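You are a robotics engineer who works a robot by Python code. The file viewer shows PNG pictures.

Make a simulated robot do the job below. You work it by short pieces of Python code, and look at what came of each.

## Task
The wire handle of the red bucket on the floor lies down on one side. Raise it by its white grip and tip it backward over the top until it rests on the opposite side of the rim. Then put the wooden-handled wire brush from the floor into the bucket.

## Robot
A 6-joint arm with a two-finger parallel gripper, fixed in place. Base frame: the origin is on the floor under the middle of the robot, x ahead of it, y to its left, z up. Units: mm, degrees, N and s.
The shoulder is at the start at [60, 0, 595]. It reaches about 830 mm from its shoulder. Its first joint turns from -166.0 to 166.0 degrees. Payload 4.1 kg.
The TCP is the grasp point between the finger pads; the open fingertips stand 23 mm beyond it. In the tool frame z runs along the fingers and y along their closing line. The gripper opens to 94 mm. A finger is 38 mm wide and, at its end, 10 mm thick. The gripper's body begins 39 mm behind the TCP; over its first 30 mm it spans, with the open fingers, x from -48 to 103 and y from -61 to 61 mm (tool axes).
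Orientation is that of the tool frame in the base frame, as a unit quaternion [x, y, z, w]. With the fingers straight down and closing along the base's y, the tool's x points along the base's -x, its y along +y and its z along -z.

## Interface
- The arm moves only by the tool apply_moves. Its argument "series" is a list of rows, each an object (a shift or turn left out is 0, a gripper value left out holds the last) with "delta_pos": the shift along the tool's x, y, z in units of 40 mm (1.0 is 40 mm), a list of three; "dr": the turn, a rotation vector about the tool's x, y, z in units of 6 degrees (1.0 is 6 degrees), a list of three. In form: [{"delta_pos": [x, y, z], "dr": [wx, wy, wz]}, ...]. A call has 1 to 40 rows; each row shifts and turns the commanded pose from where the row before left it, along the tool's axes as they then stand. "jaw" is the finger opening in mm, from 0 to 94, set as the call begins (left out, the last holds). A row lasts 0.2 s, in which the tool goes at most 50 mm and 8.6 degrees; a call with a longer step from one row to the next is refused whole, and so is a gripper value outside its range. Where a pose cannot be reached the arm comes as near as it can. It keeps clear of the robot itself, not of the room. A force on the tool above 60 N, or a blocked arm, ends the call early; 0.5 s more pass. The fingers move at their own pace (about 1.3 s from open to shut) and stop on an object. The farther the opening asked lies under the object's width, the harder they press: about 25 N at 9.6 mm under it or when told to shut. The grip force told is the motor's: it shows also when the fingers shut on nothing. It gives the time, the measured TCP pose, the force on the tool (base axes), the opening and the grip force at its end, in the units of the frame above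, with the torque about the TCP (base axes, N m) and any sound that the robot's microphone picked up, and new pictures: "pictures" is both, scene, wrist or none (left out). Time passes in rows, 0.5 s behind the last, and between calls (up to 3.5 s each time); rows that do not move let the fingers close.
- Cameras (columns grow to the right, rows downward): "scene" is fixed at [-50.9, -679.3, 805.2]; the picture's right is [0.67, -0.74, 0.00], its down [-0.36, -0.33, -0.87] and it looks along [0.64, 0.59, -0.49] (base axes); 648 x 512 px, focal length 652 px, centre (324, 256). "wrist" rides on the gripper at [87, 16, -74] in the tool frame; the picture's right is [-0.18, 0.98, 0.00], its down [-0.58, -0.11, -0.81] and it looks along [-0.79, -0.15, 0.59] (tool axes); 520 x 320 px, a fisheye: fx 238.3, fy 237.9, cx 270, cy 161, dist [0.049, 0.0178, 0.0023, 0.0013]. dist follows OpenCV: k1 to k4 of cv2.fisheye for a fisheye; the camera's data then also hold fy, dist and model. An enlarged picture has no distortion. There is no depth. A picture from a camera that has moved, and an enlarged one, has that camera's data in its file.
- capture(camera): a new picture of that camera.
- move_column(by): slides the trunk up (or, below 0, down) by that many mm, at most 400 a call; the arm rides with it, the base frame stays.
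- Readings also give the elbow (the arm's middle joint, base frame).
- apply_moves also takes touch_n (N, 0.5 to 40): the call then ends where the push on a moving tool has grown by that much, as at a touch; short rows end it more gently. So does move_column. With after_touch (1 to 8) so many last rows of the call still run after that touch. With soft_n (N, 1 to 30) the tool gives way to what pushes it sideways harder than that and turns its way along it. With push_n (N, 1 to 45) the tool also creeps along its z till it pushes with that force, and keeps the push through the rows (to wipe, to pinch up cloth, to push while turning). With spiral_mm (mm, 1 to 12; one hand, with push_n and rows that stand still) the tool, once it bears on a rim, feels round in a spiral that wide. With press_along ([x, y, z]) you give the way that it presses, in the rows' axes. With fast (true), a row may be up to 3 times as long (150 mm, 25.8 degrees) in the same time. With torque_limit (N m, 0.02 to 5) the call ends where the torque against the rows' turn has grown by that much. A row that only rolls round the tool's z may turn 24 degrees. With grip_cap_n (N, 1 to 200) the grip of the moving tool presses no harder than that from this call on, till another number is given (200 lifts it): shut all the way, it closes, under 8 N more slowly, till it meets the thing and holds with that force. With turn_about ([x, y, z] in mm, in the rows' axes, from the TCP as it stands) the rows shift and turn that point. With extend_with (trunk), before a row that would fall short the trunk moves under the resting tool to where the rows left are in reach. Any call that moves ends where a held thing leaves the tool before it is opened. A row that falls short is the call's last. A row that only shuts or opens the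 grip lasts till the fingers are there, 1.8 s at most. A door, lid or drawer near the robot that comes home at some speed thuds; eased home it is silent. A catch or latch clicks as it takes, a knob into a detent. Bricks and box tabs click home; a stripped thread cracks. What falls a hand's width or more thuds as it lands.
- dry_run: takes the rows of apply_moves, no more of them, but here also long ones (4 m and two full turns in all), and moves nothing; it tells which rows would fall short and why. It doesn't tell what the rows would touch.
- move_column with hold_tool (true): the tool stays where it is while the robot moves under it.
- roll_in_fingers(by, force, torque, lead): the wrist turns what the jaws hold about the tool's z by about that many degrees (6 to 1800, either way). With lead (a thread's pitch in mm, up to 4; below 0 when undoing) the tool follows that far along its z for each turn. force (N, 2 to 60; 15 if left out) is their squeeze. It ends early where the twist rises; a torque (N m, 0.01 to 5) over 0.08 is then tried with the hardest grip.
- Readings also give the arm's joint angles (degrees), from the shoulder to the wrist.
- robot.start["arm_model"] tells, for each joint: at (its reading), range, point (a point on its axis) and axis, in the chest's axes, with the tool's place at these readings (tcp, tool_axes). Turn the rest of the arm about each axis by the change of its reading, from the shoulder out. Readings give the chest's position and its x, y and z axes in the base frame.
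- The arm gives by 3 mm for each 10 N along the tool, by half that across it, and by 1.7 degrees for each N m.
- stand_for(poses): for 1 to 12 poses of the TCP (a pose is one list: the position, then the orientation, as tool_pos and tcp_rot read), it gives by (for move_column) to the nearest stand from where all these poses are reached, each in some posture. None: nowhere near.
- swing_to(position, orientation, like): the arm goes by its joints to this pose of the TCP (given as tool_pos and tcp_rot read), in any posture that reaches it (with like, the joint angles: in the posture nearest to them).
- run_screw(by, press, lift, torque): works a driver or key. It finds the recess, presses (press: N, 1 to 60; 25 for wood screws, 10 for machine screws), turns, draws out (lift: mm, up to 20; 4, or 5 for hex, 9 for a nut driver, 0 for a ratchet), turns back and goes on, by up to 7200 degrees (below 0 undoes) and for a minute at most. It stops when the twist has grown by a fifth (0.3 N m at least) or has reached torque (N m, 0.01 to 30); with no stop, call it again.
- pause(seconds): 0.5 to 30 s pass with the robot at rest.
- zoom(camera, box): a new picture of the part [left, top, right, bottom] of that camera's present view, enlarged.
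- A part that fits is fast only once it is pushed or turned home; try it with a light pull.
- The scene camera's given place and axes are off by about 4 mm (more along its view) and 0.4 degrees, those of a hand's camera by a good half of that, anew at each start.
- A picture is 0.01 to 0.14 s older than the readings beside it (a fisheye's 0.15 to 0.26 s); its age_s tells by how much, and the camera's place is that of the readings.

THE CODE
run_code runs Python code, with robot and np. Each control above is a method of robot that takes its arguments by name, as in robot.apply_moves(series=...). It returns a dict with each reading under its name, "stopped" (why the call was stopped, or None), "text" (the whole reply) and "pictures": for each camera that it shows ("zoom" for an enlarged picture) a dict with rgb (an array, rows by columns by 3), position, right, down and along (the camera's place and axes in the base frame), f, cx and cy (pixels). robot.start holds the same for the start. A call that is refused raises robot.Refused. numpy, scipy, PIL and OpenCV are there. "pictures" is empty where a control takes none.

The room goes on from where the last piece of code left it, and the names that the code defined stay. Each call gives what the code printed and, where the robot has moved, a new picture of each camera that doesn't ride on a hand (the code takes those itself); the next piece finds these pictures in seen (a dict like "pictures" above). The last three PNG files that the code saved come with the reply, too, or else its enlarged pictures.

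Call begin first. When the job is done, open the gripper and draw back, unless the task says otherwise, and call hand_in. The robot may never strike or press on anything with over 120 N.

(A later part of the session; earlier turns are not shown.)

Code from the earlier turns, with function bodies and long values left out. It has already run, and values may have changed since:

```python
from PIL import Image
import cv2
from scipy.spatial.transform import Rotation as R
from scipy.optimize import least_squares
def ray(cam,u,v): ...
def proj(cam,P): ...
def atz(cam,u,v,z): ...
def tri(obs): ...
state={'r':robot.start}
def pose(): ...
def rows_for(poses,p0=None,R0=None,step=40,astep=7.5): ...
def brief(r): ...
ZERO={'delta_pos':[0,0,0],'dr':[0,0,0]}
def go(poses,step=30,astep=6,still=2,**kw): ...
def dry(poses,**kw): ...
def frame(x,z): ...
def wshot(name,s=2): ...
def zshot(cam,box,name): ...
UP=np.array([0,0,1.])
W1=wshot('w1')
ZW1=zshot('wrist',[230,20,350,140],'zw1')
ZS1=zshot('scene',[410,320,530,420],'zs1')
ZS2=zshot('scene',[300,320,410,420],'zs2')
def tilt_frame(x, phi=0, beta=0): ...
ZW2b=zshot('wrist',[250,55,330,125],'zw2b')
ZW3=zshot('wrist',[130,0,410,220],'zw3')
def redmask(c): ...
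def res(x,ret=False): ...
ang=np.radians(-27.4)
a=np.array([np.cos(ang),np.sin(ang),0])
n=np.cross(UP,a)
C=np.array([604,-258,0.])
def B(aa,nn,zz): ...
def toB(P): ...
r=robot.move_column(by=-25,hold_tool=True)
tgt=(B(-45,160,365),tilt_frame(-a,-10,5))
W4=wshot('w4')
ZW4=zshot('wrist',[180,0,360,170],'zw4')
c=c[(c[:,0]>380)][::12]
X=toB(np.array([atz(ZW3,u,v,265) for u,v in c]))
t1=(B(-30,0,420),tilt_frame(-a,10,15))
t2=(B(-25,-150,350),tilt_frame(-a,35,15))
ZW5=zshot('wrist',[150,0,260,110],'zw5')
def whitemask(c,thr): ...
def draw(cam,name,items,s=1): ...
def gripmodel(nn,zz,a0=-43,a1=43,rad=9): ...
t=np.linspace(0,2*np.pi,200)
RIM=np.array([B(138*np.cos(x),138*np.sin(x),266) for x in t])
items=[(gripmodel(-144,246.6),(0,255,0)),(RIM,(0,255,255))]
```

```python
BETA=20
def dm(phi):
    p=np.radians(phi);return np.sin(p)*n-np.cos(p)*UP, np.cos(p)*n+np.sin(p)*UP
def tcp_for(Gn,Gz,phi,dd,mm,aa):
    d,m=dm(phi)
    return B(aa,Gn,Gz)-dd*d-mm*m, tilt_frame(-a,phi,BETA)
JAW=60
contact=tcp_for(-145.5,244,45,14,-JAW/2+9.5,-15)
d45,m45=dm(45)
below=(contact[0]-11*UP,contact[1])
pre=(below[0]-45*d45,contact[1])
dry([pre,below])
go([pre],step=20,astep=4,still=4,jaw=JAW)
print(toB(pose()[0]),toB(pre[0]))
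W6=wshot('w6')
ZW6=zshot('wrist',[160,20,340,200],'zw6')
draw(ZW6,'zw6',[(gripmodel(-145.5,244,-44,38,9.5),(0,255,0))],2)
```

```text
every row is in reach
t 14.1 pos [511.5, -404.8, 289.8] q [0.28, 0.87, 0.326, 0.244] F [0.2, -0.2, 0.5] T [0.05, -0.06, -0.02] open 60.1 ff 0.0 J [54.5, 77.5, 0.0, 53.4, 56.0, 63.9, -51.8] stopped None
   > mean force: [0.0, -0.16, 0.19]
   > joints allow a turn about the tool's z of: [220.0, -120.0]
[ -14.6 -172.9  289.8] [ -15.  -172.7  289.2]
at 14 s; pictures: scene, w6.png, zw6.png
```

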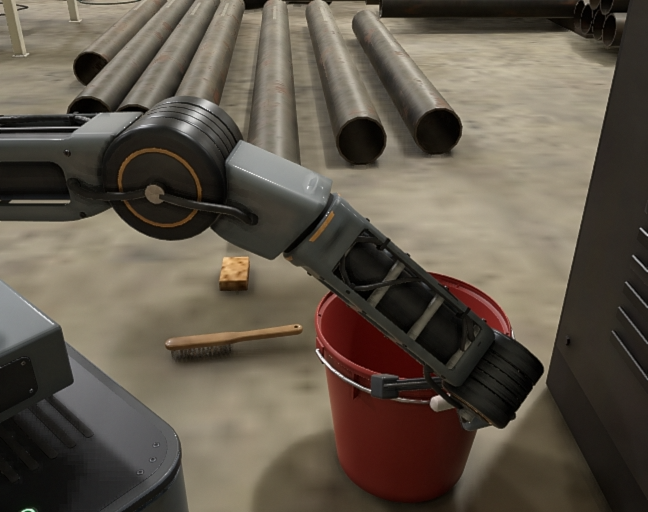

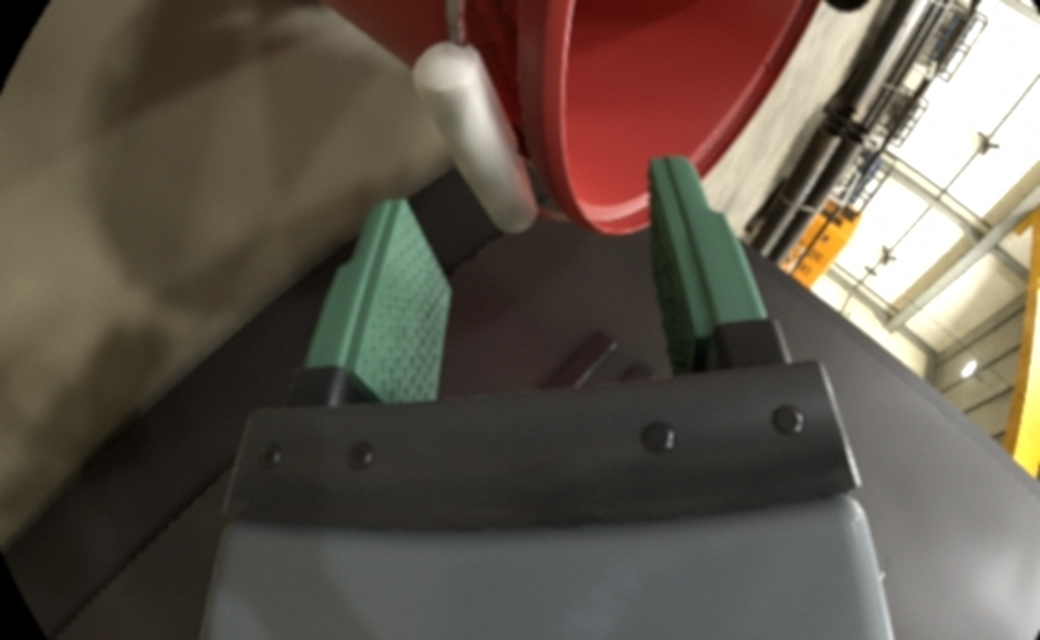

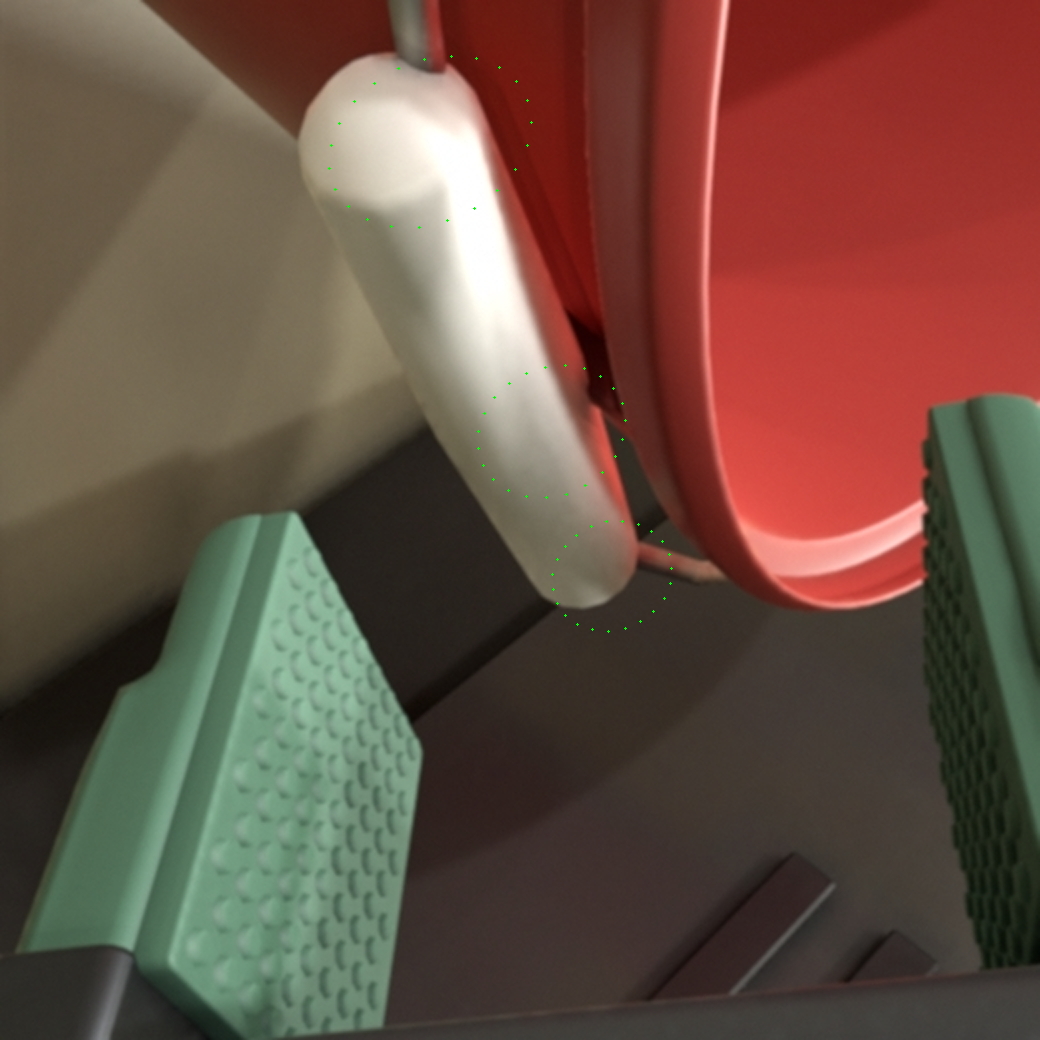

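```python
P0,R0=pose()
cs=np.array([[x,y,23] for y in (-30,30) for x in (19,-19)],float)
print(proj(ZW6,P0+R0.apply(cs))*2)
# silhouette fit of the grip from wrist views
sil=[(ZW6,[(330,232),(430,420),(535,585),(490,135),(570,320),(632,520)]),
     (ZW5,[(245,390),(430,670),(625,932),(420,280),(530,450),(745,860)]),
     (ZW1,[(320,470),(372,700),(428,890),(450,415),(470,495)])]
def fres(x):
    out=[]
    for cam,L in sil:
        for u,v in L:
            o,d=ray(cam,(u+.5)/2-.5,(v+.5)/2-.5)
            ax=a+x[2]*n; ax/=np.linalg.norm(ax)
            w=np.cross(d,ax);w/=np.linalg.norm(w)
            out.append(abs((B(0,x[0],x[1])-o)@w)-x[3])
    return np.array(out)
s=least_squares(fres,[-145,244,0,9]);print(np.round(s.x,3).tolist(),s.fun)
# rim from wrist views only
sil2=[(ZW6,[(730,20),(710,250),(720,470),(770,580),(840,607)]),(ZW5,[(593,20),(605,250),(660,530),(740,750)])]
for cam,L in sil2:
    X=toB(np.array([atz(cam,u/2,v/2,268) for u,v in L]));print(np.c_[X[:,:2],np.hypot(X[:,0],X[:,1])].T)
```

```text
[[334.8 513.4]
 [452.  750.2]
 [934.8 417.7]
 [931.4 689.7]]
[-145.471, 237.57, 0.006, 9.445] [-0.1  0.8 -0.3 -0.6  0.7 -0.5 -0.6  0.5 -0.3 -0.   1.2 -0.2 -0.3  0.7
 -0.3 -0.7 -0. ]
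[[ -54.2  -35.9   -5.3   29.3   62.1]
 [-130.  -135.8 -139.7 -134.7 -119.8]
 [ 140.9  140.5  139.8  137.8  134.9]]
[[ -61.1  -48.3  -26.7   -1.7]
 [-122.1 -128.1 -133.8 -136.4]
 [ 136.6  136.9  136.5  136.4]]
at 14 s; pictures: none, as the robot has not moved
```

```python
def fix(cam):
    c=dict(cam);c['position']=np.array(cam['position'])+2.0*np.array(cam['right']);return c
sil=[(fix(c),L) for c,L in sil]
s=least_squares(fres,[-145,244,0,9]);print(np.round(s.x,3).tolist())
print('pivot',toB(tri([(fix(ZW2b),226,236),(ZS2,131,156)])[0]))
print('rib',toB(tri([(fix(ZW1),257,366),(fix(ZW3),117,237),(fix(ZW5),357,345)])[0]))
contact=tcp_for(-144.5,240,45,14,-JAW/2+9.5,-15)
below=(contact[0]-11*UP,contact[1])
pre=(below[0]-30*d45,contact[1])
go([pre,below],step=5,still=3,touch_n=3)
print(toB(pose()[0]),toB(below[0]))
ZW7=zshot('wrist',[160,40,340,220],'zw7')
draw(fix(ZW7),'zw7',[(gripmodel(-144.5,240,-44,38,9.5),(0,255,0))],2)
```

```text
[-143.621, 237.741, 0.006, 9.505]
pivot [-146.8    2.8  251.2]
rib [   0.3 -132.5  258.1]
t 16.9 pos [525.4, -373.5, 252.9] q [0.28, 0.868, 0.329, 0.247] F [0.6, -0.6, -0.6] T [0.03, -0.01, 0.04] open 60.1 ff 0.0 J [51.7, 80.3, 0.0, 55.4, 59.9, 60.0, -55.3] stopped None
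   > mean force: [0.14, 0.21, 0.11]
   > joints allow a turn about the tool's z of: [220.0, -110.0]
[ -16.6 -138.7  252.9] [ -15.  -139.9  253.4]
at 17 s; pictures: scene, zw7.png
```

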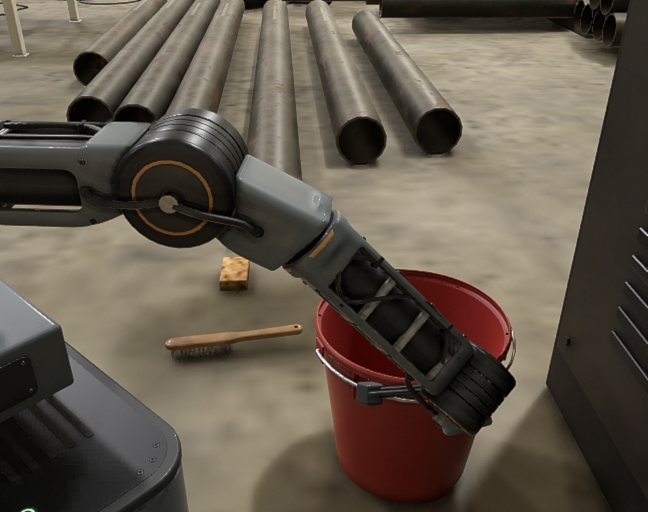

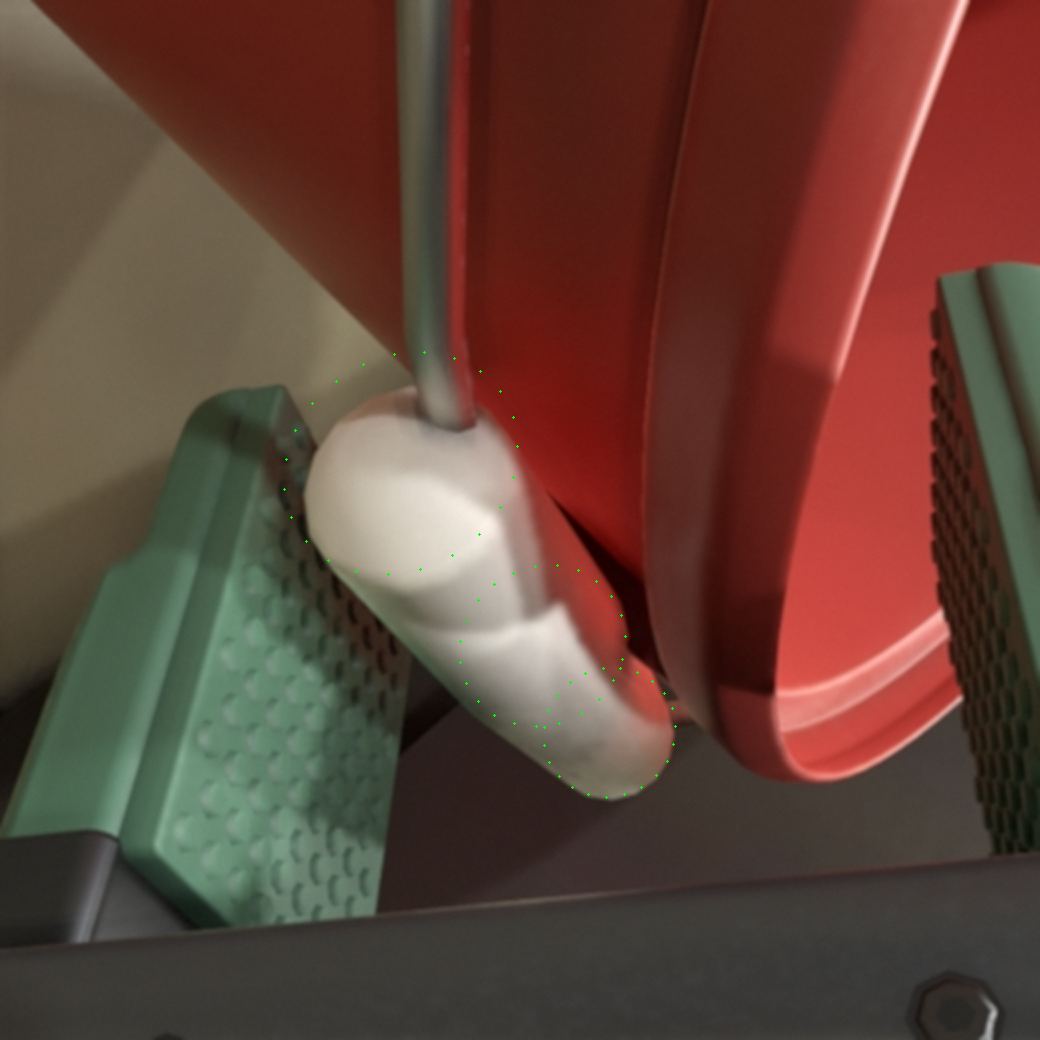

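```python
t1=(below[0]+28*UP,contact[1])
go([t1],step=4,still=3,touch_n=3)
print(toB(pose()[0]),toB(t1[0]))
ZW8=zshot('wrist',[160,40,340,220],'zw8')
draw(fix(ZW8),'zw8',[(gripmodel(-145,257,-44,38,9.5),(0,255,0))],2)
```

```text
t 19.3 pos [526.5, -377.7, 281.9] q [0.282, 0.867, 0.332, 0.242] F [-0.6, -0.4, -0.2] T [0.0, 0.03, -0.03] open 60.0 ff 0.4 J [51.7, 76.2, 0.0, 58.2, 58.9, 60.9, -53.3] stopped None
   > mean force: [0.08, -0.5, -0.1]
   > joints allow a turn about the tool's z of: [220.0, -110.0]
[ -13.7 -141.9  281.9] [ -15.  -139.9  281.4]
at 19 s; pictures: scene, zw8.png
```

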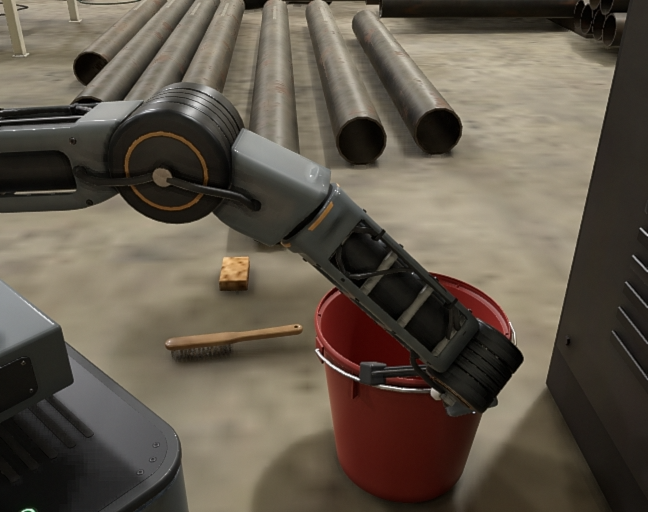

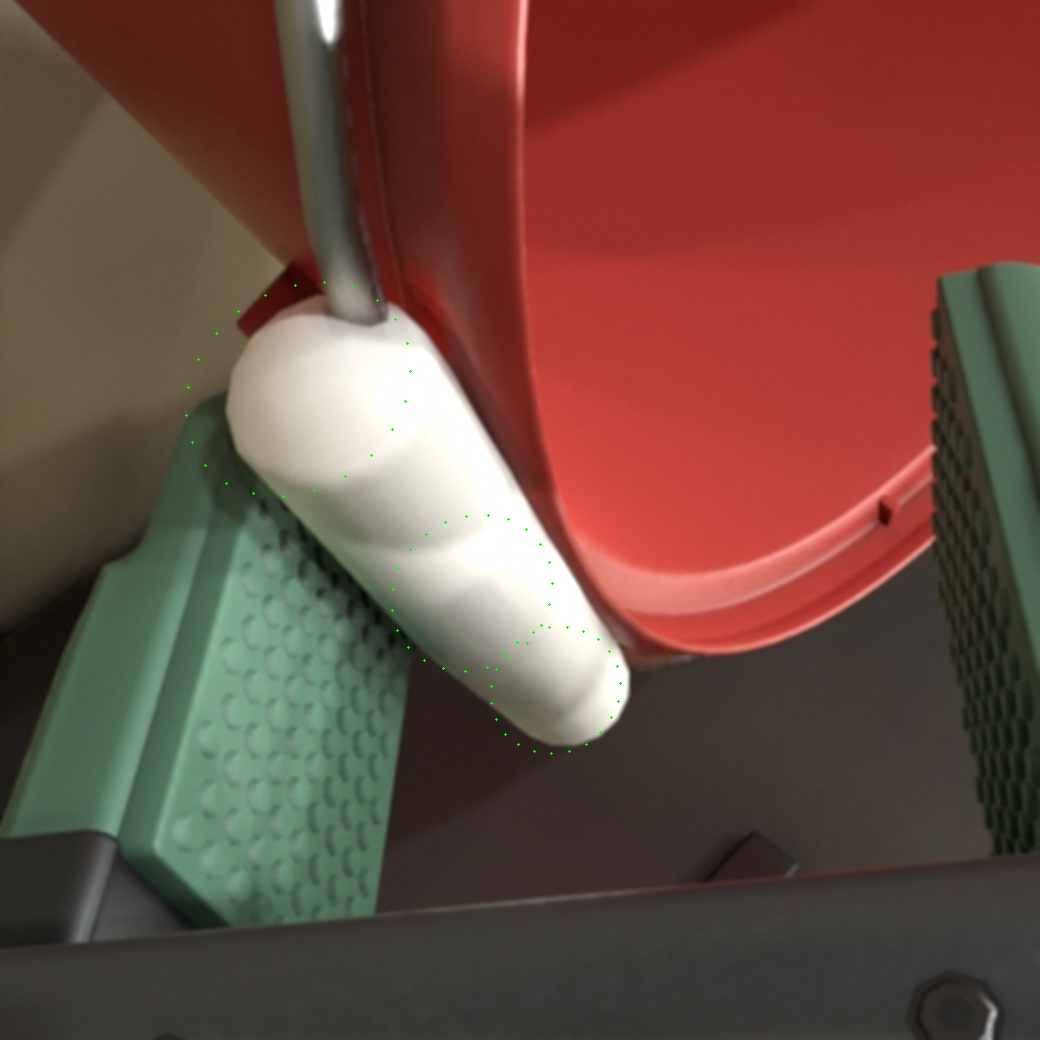

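```python
PN,PZ,RH=1.0,251.0,145.5
def Gp(th):
    t=np.radians(th);return PN-RH*np.cos(t),PZ+RH*np.sin(t)
mm=-JAW/2+9.5
path=[tcp_for(*Gp(th),45,dd,mm,aa) for th,dd,aa in ((8,15,-15),(13,16,-15),(17,15,-15),(21,14,-15),(25,11,-14),(29,8,-12),(33,5,-10),(37,3,-8))]
go(path,step=5,still=3,touch_n=3)
print(toB(pose()[0]),toB(path[-1][0]))
ZW9=zshot('wrist',[160,40,340,220],'zw9')
draw(fix(ZW9),'zw9',[(gripmodel(*Gp(37),-42,40,9.5),(0,255,0))],2)
```

```text
t 24.1 pos [550.2, -343.5, 356.3] q [0.281, 0.868, 0.329, 0.246] F [-0.2, -0.2, -0.4] T [0.0, -0.01, 0.04] open 60.0 ff 0.2 J [47.9, 63.8, 0.0, 69.0, 60.2, 59.0, -50.7] stopped None
   > mean force: [-0.31, -0.52, -0.45]
   > joints allow a turn about the tool's z of: [220.0, -120.0]
[  -8.4 -100.7  356.3] [  -8.  -102.8  355.2]
at 24 s; pictures: scene, zw9.png
```

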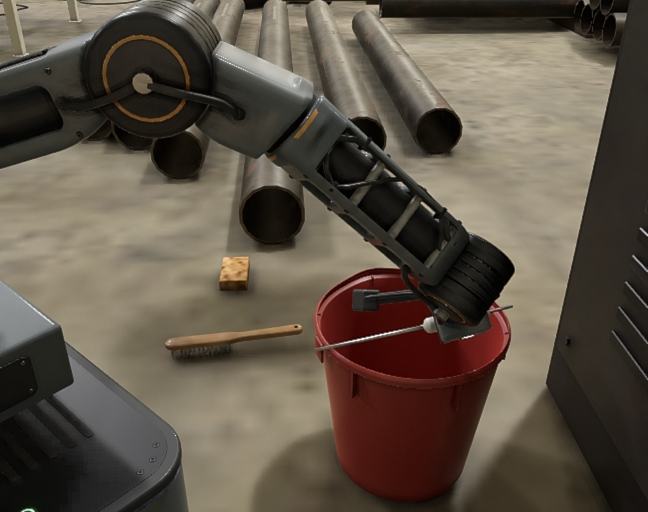

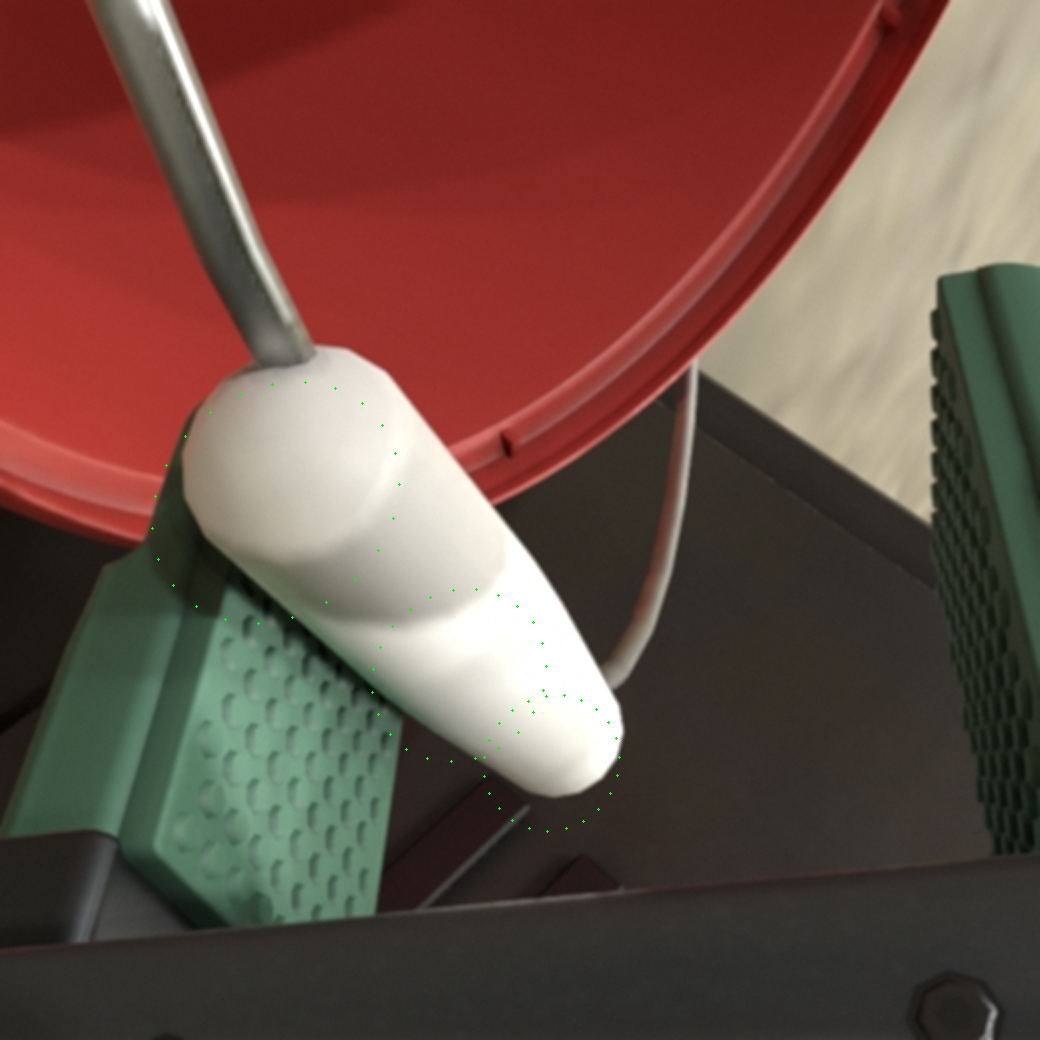

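```python
PZ=247.0;RH=145.0
t1=tcp_for(*Gp(39),45,2,mm,-5)
go([t1],step=3,still=2)
r=robot.apply_moves(series=[ZERO]*4,jaw=40,grip_cap_n=4);state['r']=r;brief(r)
r=robot.apply_moves(series=[ZERO]*10,jaw=0,grip_cap_n=4);state['r']=r;brief(r)
print(toB(pose()[0]))
ZW10=zshot('wrist',[160,40,340,220],'zw10')
draw(fix(ZW10),'zw10',[(gripmodel(*Gp(47),-42,40,9.5),(0,255,0))],2)
```

```text
t 25.0 pos [552.9, -343.5, 352.4] q [0.278, 0.87, 0.324, 0.247] F [0.3, -0.2, -0.5] T [0.01, -0.01, 0.02] open 60.0 ff 0.6 J [47.4, 64.1, 0.0, 68.6, 60.1, 58.2, -50.7] stopped None
   > mean force: [-0.14, -0.08, -0.09]
   > joints allow a turn about the tool's z of: [220.0, -120.0]
t 27.6 pos [553.1, -343.7, 352.4] q [0.28, 0.869, 0.324, 0.247] F [1.0, -0.3, 0.5] T [-0.03, -0.01, 0.05] open 39.5 ff 0.3 J [47.4, 64.2, 0.0, 68.5, 60.1, 58.2, -50.6] stopped None
   > mean force: [-0.2, -0.3, -0.18]
   > joints allow a turn about the tool's z of: [220.0, -120.0]
t 32.0 pos [553.0, -343.3, 352.3] q [0.278, 0.87, 0.323, 0.247] F [-0.3, -0.6, -0.7] T [0.0, 0.01, 0.04] open 20.5 ff 3.4 J [47.4, 64.1, 0.0, 68.6, 60.2, 58.1, -50.6] stopped None
   > mean force: [-0.41, -0.4, -0.13]
   > joints allow a turn about the tool's z of: [220.0, -120.0]
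[ -6.  -99.2 352.3]
at 32 s; pictures: scene, zw10.png
```

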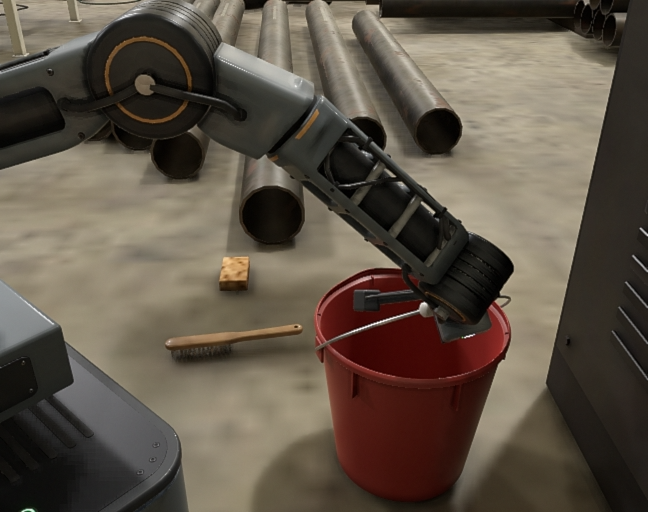

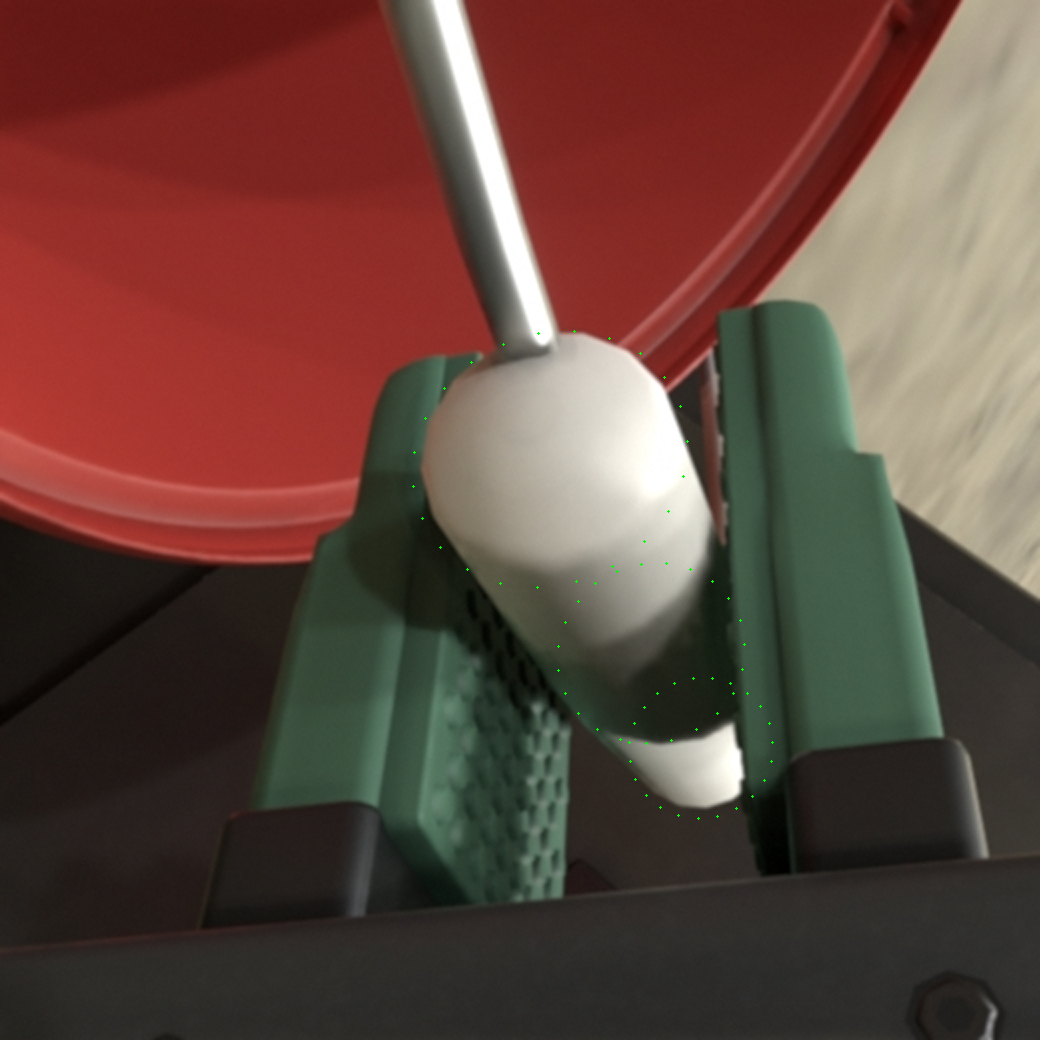

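```python
def arc_pose(P,Rr,deg):
    Q=R.from_rotvec(-a*np.radians(deg));O=B(0,PN,PZ)
    return O+Q.apply(P-O),Q*Rr
Pg,Rg=pose()
print(toB(arc_pose(Pg,Rg,43)[0]),toB(arc_pose(Pg,Rg,90)[0]))
dry([arc_pose(Pg,Rg,x) for x in range(5,95,5)])
path=[arc_pose(Pg,Rg,x) for x in np.arange(1,19)*2.4]
go(path,step=10,still=4,touch_n=4)
print(toB(pose()[0]),toB(path[-1][0]))
ZW11=zshot('wrist',[160,40,340,220],'zw11')
draw(fix(ZW11),'zw11',[(gripmodel(*Gp(90),-42,40,9.5),(0,255,0))],2)
```

```text
[ -6.   -0.5 392.3] [ -6.  106.3 347.2]
every row is in reach
t 37.3 pos [600.2, -255.7, 394.4] q [0.233, 0.956, -0.028, 0.173] F [-1.3, 0.4, 0.6] T [0.01, 0.0, 0.03] open 20.5 ff 3.3 J [25.6, 48.1, 0.0, 82.4, 1.7, 29.4, 0.4] stopped None
   > mean force: [-1.21, 0.65, -0.17]
   > joints allow a turn about the tool's z of: [170.0, -170.0]
[ -4.4   0.3 394.4] [ -6.    0.  392.4]
at 37 s; pictures: scene, zw11.png
```

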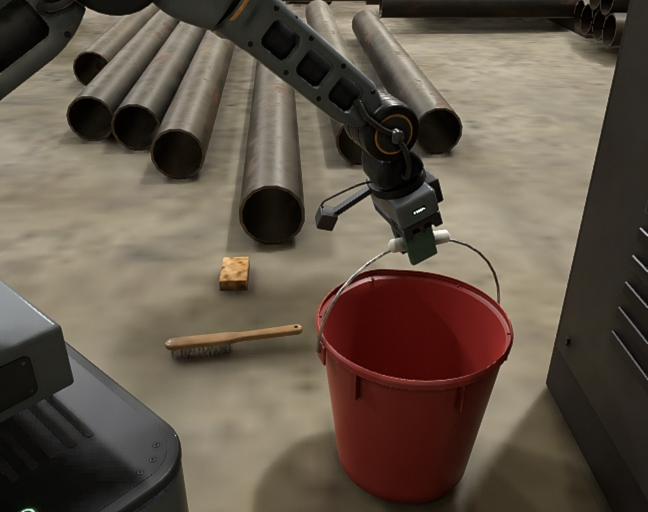

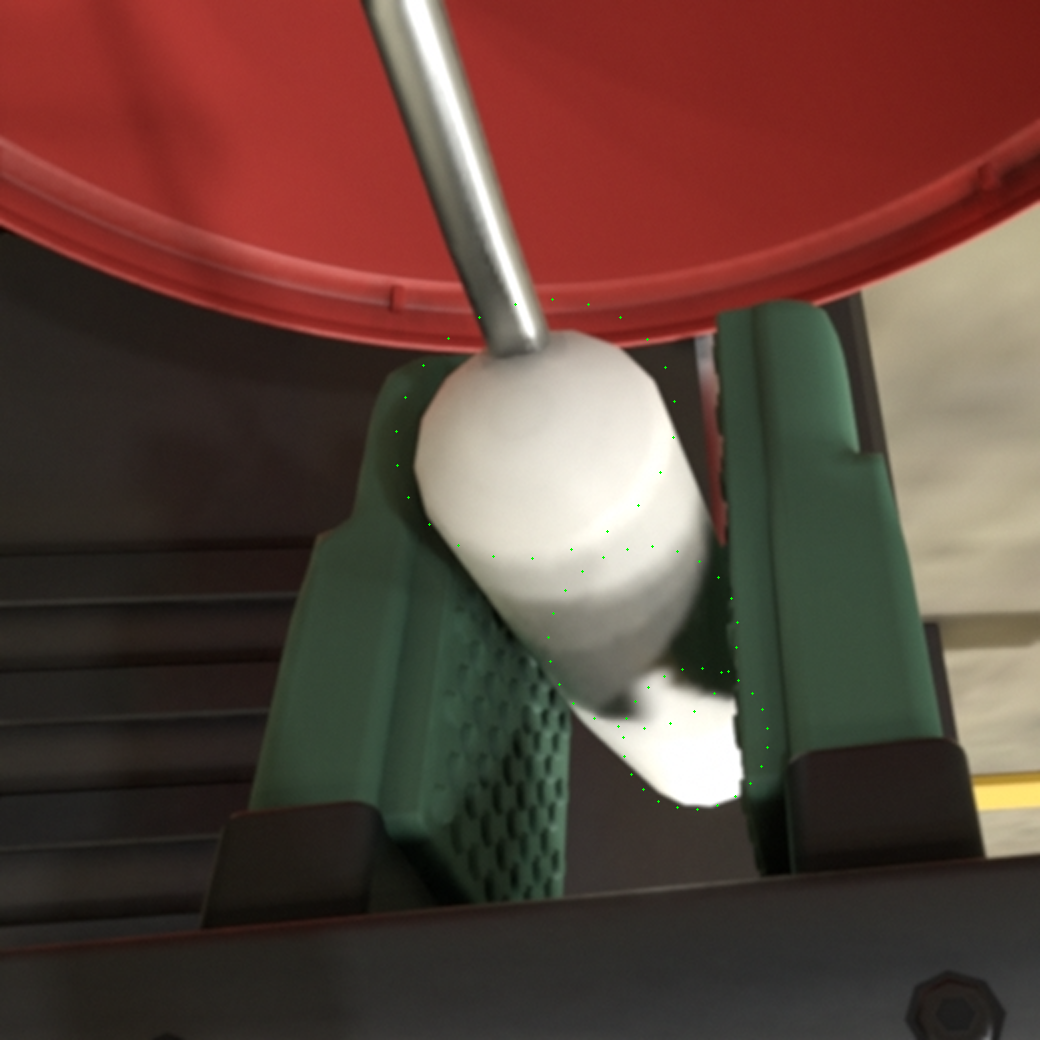

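```python
path=[arc_pose(Pg,Rg,x) for x in np.linspace(45.6,90,19)]
go(path,step=10,still=4,touch_n=4)
print(toB(pose()[0]),toB(path[-1][0]))
ZW12=zshot('wrist',[160,40,340,220],'zw12')
draw(fix(ZW12),'zw12',[(gripmodel(*Gp(137),-42,40,9.5),(0,255,0))],2)
ZS12=zshot('scene',[290,180,550,420],'zs12')
```

```text
t 43.0 pos [646.9, -161.1, 347.1] q [0.148, 0.899, -0.407, 0.067] F [1.2, 1.2, 0.8] T [-0.01, 0.0, -0.01] open 20.5 ff 3.2 J [2.6, 68.7, 0.0, 60.4, -56.8, 63.7, 48.8] stopped None
   > mean force: [1.02, 0.97, 0.96]
   > joints allow a turn about the tool's z of: [120.0, -220.0]
[ -6.5 105.8 347.1] [ -6.  106.3 347.2]
at 43 s; pictures: scene, zw12.png, zs12.png
```

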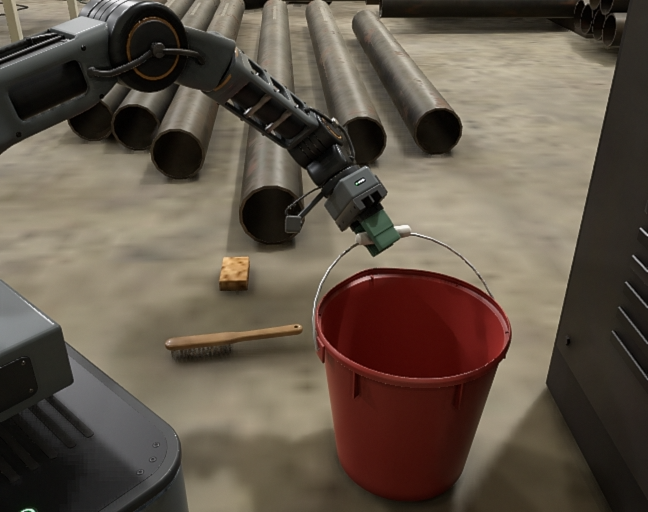

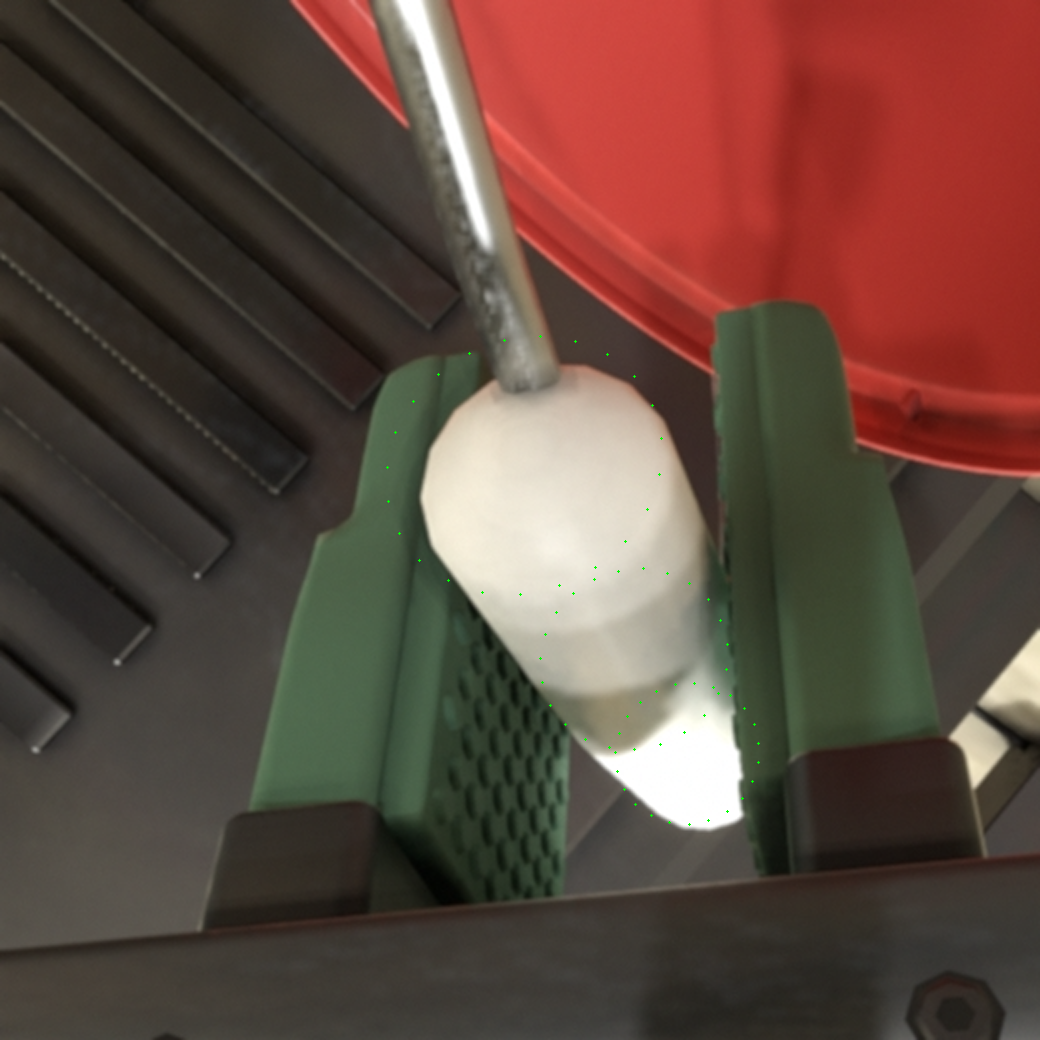

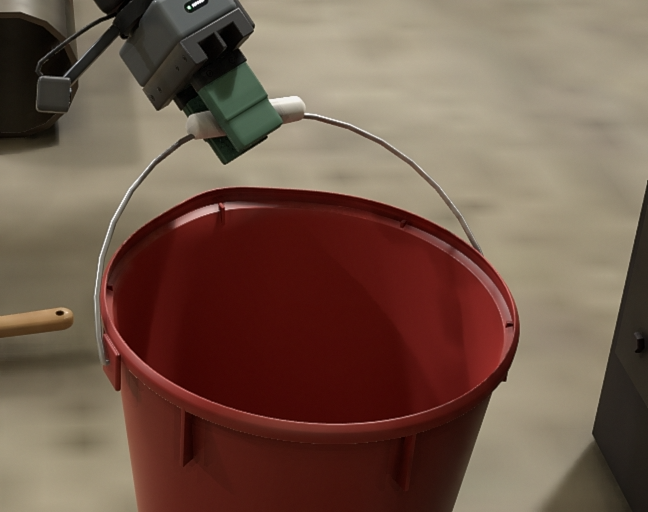

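```python
PN=3.0
r=robot.apply_moves(series=[ZERO]*4,jaw=40);state['r']=r;brief(r)
r=robot.apply_moves(series=[ZERO]*4,jaw=JAW);state['r']=r;brief(r)
mm2=JAW/2-9.5
path=[tcp_for(*Gp(th),-45,dd,mm2,aa) for th,dd,aa in ((146,3,-14),(148,6,-23),(151,9,-32),(155,12,-38),(159,15,-40))]
dry(path+[tcp_for(*Gp(190),-45,17,mm2,-40)])
go(path,step=5,still=3,touch_n=3)
print(toB(pose()[0]),toB(path[-1][0]))
ZW13=zshot('wrist',[200,30,380,210],'zw13')
draw(fix(ZW13),'zw13',[(gripmodel(*Gp(159),-42,40,9.5),(0,255,0))],2)
ZS13=zshot('scene',[290,200,450,330],'zs13')
```

```text
t 44.4 pos [646.9, -161.1, 346.9] q [0.148, 0.899, -0.407, 0.066] F [-0.1, 0.4, 0.0] T [0.01, -0.02, -0.02] open 40.6 ff 0.6 J [2.6, 68.7, 0.0, 60.4, -56.8, 63.7, 48.8] stopped None
   > mean force: [0.32, 0.48, -0.24]
   > joints allow a turn about the tool's z of: [120.0, -220.0]
t 45.8 pos [646.9, -161.0, 346.8] q [0.148, 0.899, -0.407, 0.066] F [-0.1, 0.6, 0.0] T [-0.03, 0.01, 0.03] open 59.9 ff 0.6 J [2.6, 68.7, 0.0, 60.4, -56.8, 63.7, 48.8] stopped None
   > mean force: [0.27, -0.01, -0.55]
   > joints allow a turn about the tool's z of: [120.0, -220.0]
every row is in reach
t 49.2 pos [630.2, -119.4, 322.7] q [0.148, 0.899, -0.407, 0.066] F [0.6, 0.6, -0.5] T [0.01, 0.0, 0.03] open 59.9 ff 0.2 J [-1.3, 68.7, 0.0, 65.3, -57.0, 63.5, 55.1] stopped None
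   > mean force: [0.05, 0.18, -0.49]
   > joints allow a turn about the tool's z of: [110.0, -220.0]
[-40.5 135.1 322.7] [-40.  134.5 324.1]
at 49 s; pictures: scene, zw13.png, zs13.png
```

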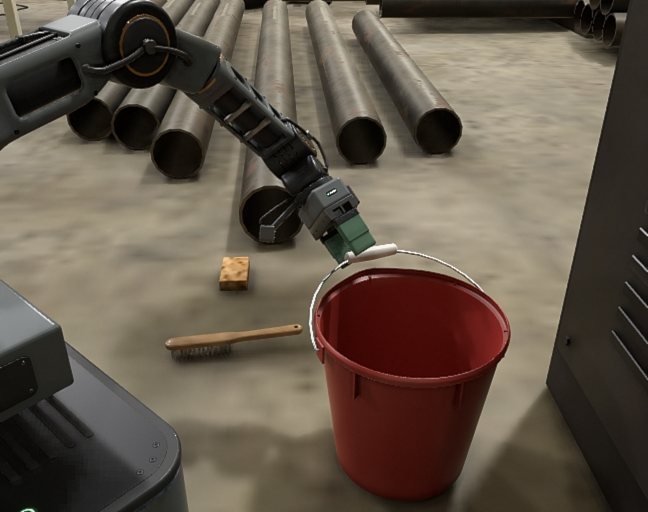

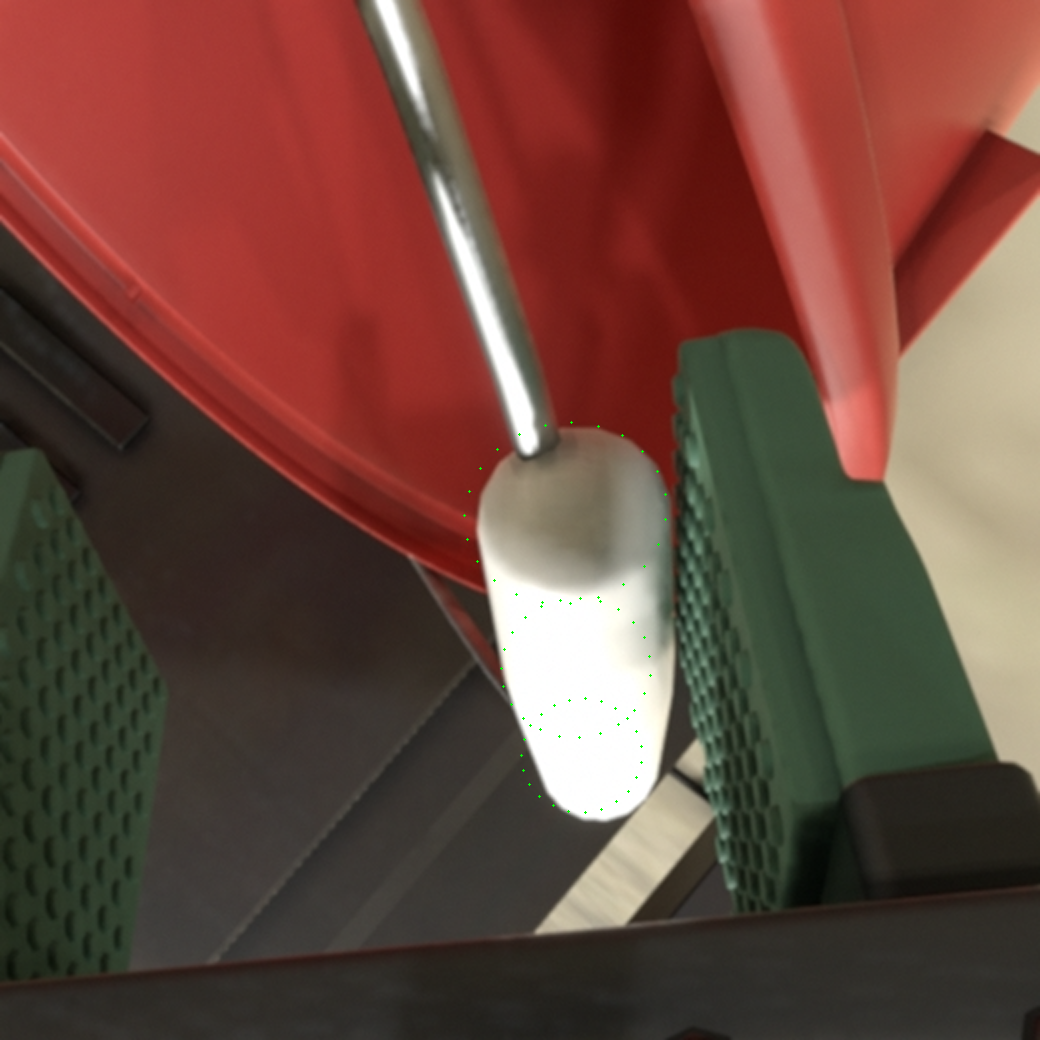

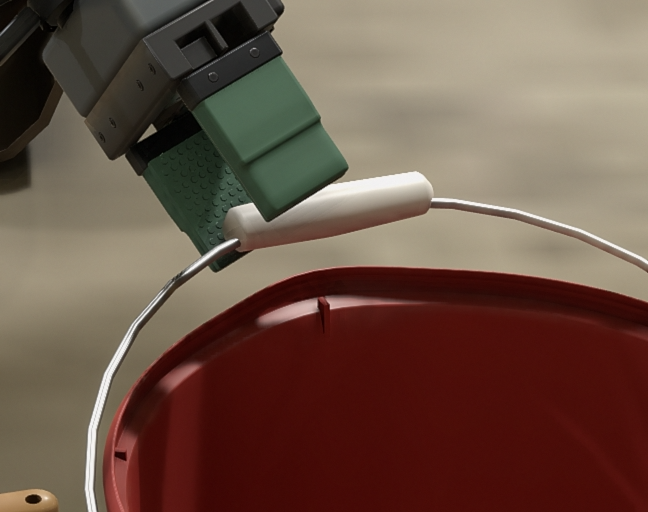

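```python
path=[tcp_for(*Gp(th),-45,dd,mm2,aa) for th,dd,aa in ((162,16.5,-40),(166,17,-40),(170,16.5,-40),(174,16,-40))]
go(path,step=4,still=3,touch_n=2.5)
print(toB(pose()[0]),toB(path[-1][0]))
ZW14=zshot('wrist',[200,30,380,210],'zw14')
draw(fix(ZW14),'zw14',[(gripmodel(*Gp(174),-42,40,9.5),(0,255,0))],2)
ZS14=zshot('scene',[290,220,450,350],'zs14')
```

```text
t 52.2 pos [634.8, -110.7, 289.7] q [0.152, 0.9, -0.403, 0.068] F [-0.2, 1.0, 0.2] T [0.01, 0.01, 0.04] open 60.0 ff 0.6 J [-2.0, 74.5, 0.0, 60.0, -56.4, 63.4, 56.2] stopped None
   > mean force: [0.14, 0.8, -0.85]
   > joints allow a turn about the tool's z of: [110.0, -220.0]
[-40.4 144.9 289.7] [-40. 144. 288.]
at 52 s; pictures: scene, zw14.png, zs14.png
```

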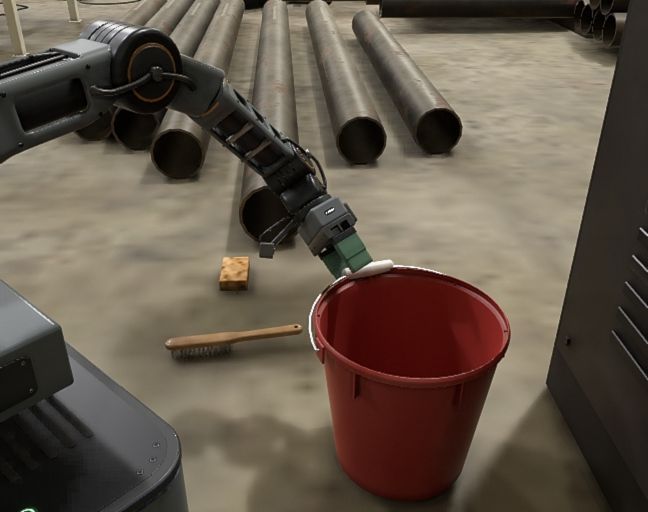

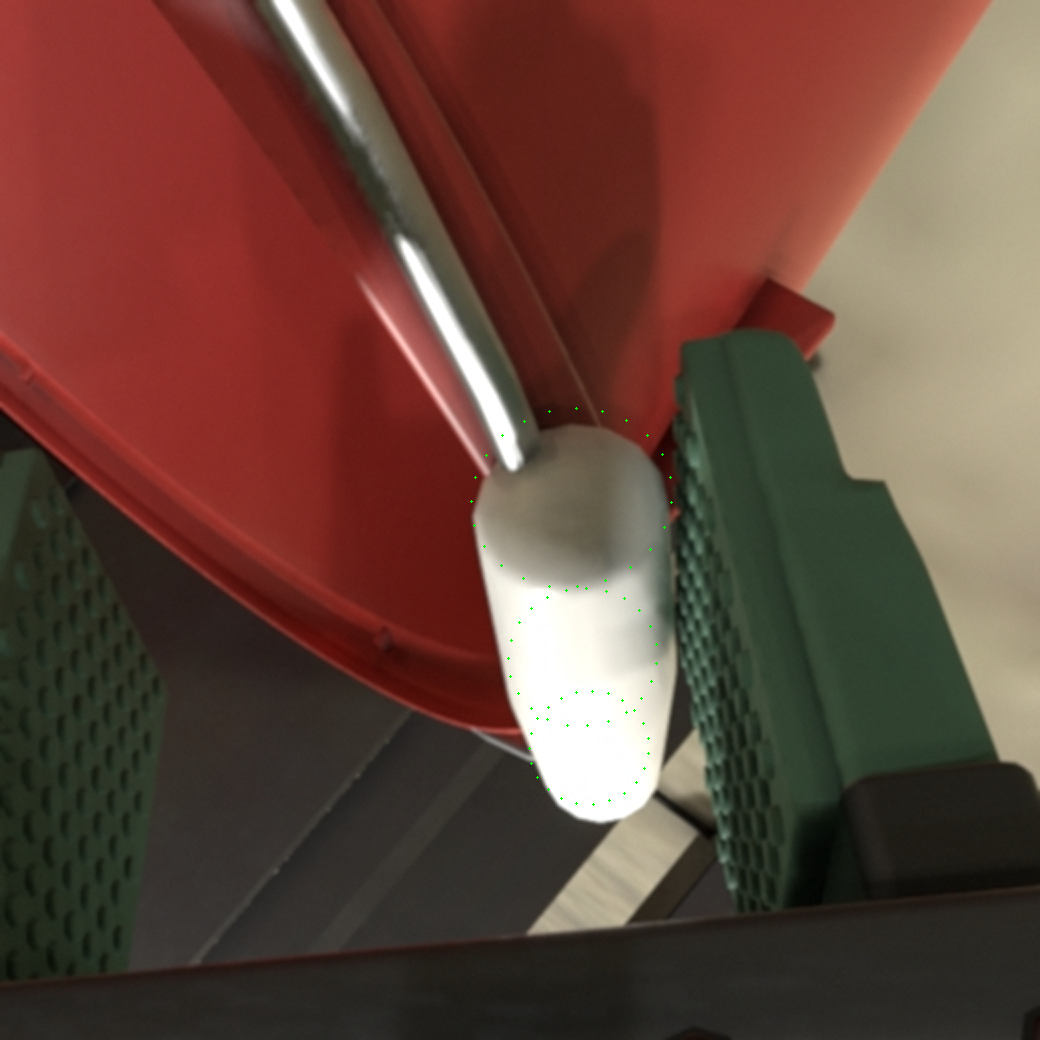

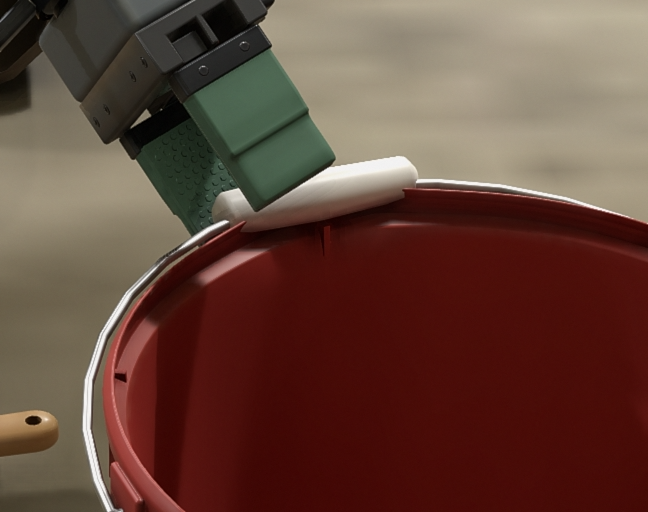

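```python
path=[tcp_for(*Gp(th),-45,dd,mm2,aa) for th,dd,aa in ((178,16,-40),(182,16,-40),(185,16,-40),(188,16,-40))]
go(path,step=4,still=3,touch_n=2.5)
print(toB(pose()[0]),toB(path[-1][0]))
ZW15=zshot('wrist',[200,30,380,210],'zw15')
draw(fix(ZW15),'zw15',[(gripmodel(*Gp(183.5),-42,40,9.5),(0,255,0))],2)
ZS15=zshot('scene',[290,220,450,350],'zs15')
```

```text
t 55.0 pos [635.1, -113.8, 252.4] q [0.153, 0.9, -0.403, 0.066] F [-0.3, 0.3, 0.1] T [-0.02, 0.0, 0.01] open 59.4 ff 0.1 J [-1.9, 80.6, 0.0, 54.8, -56.9, 63.0, 57.0] stopped None
   > mean force: [0.09, 0.18, -0.03]
   > joints allow a turn about the tool's z of: [110.0, -230.0]
[-38.7 142.3 252.4] [-40.  143.4 252.6]
at 55 s; pictures: scene, zw15.png, zs15.png
```

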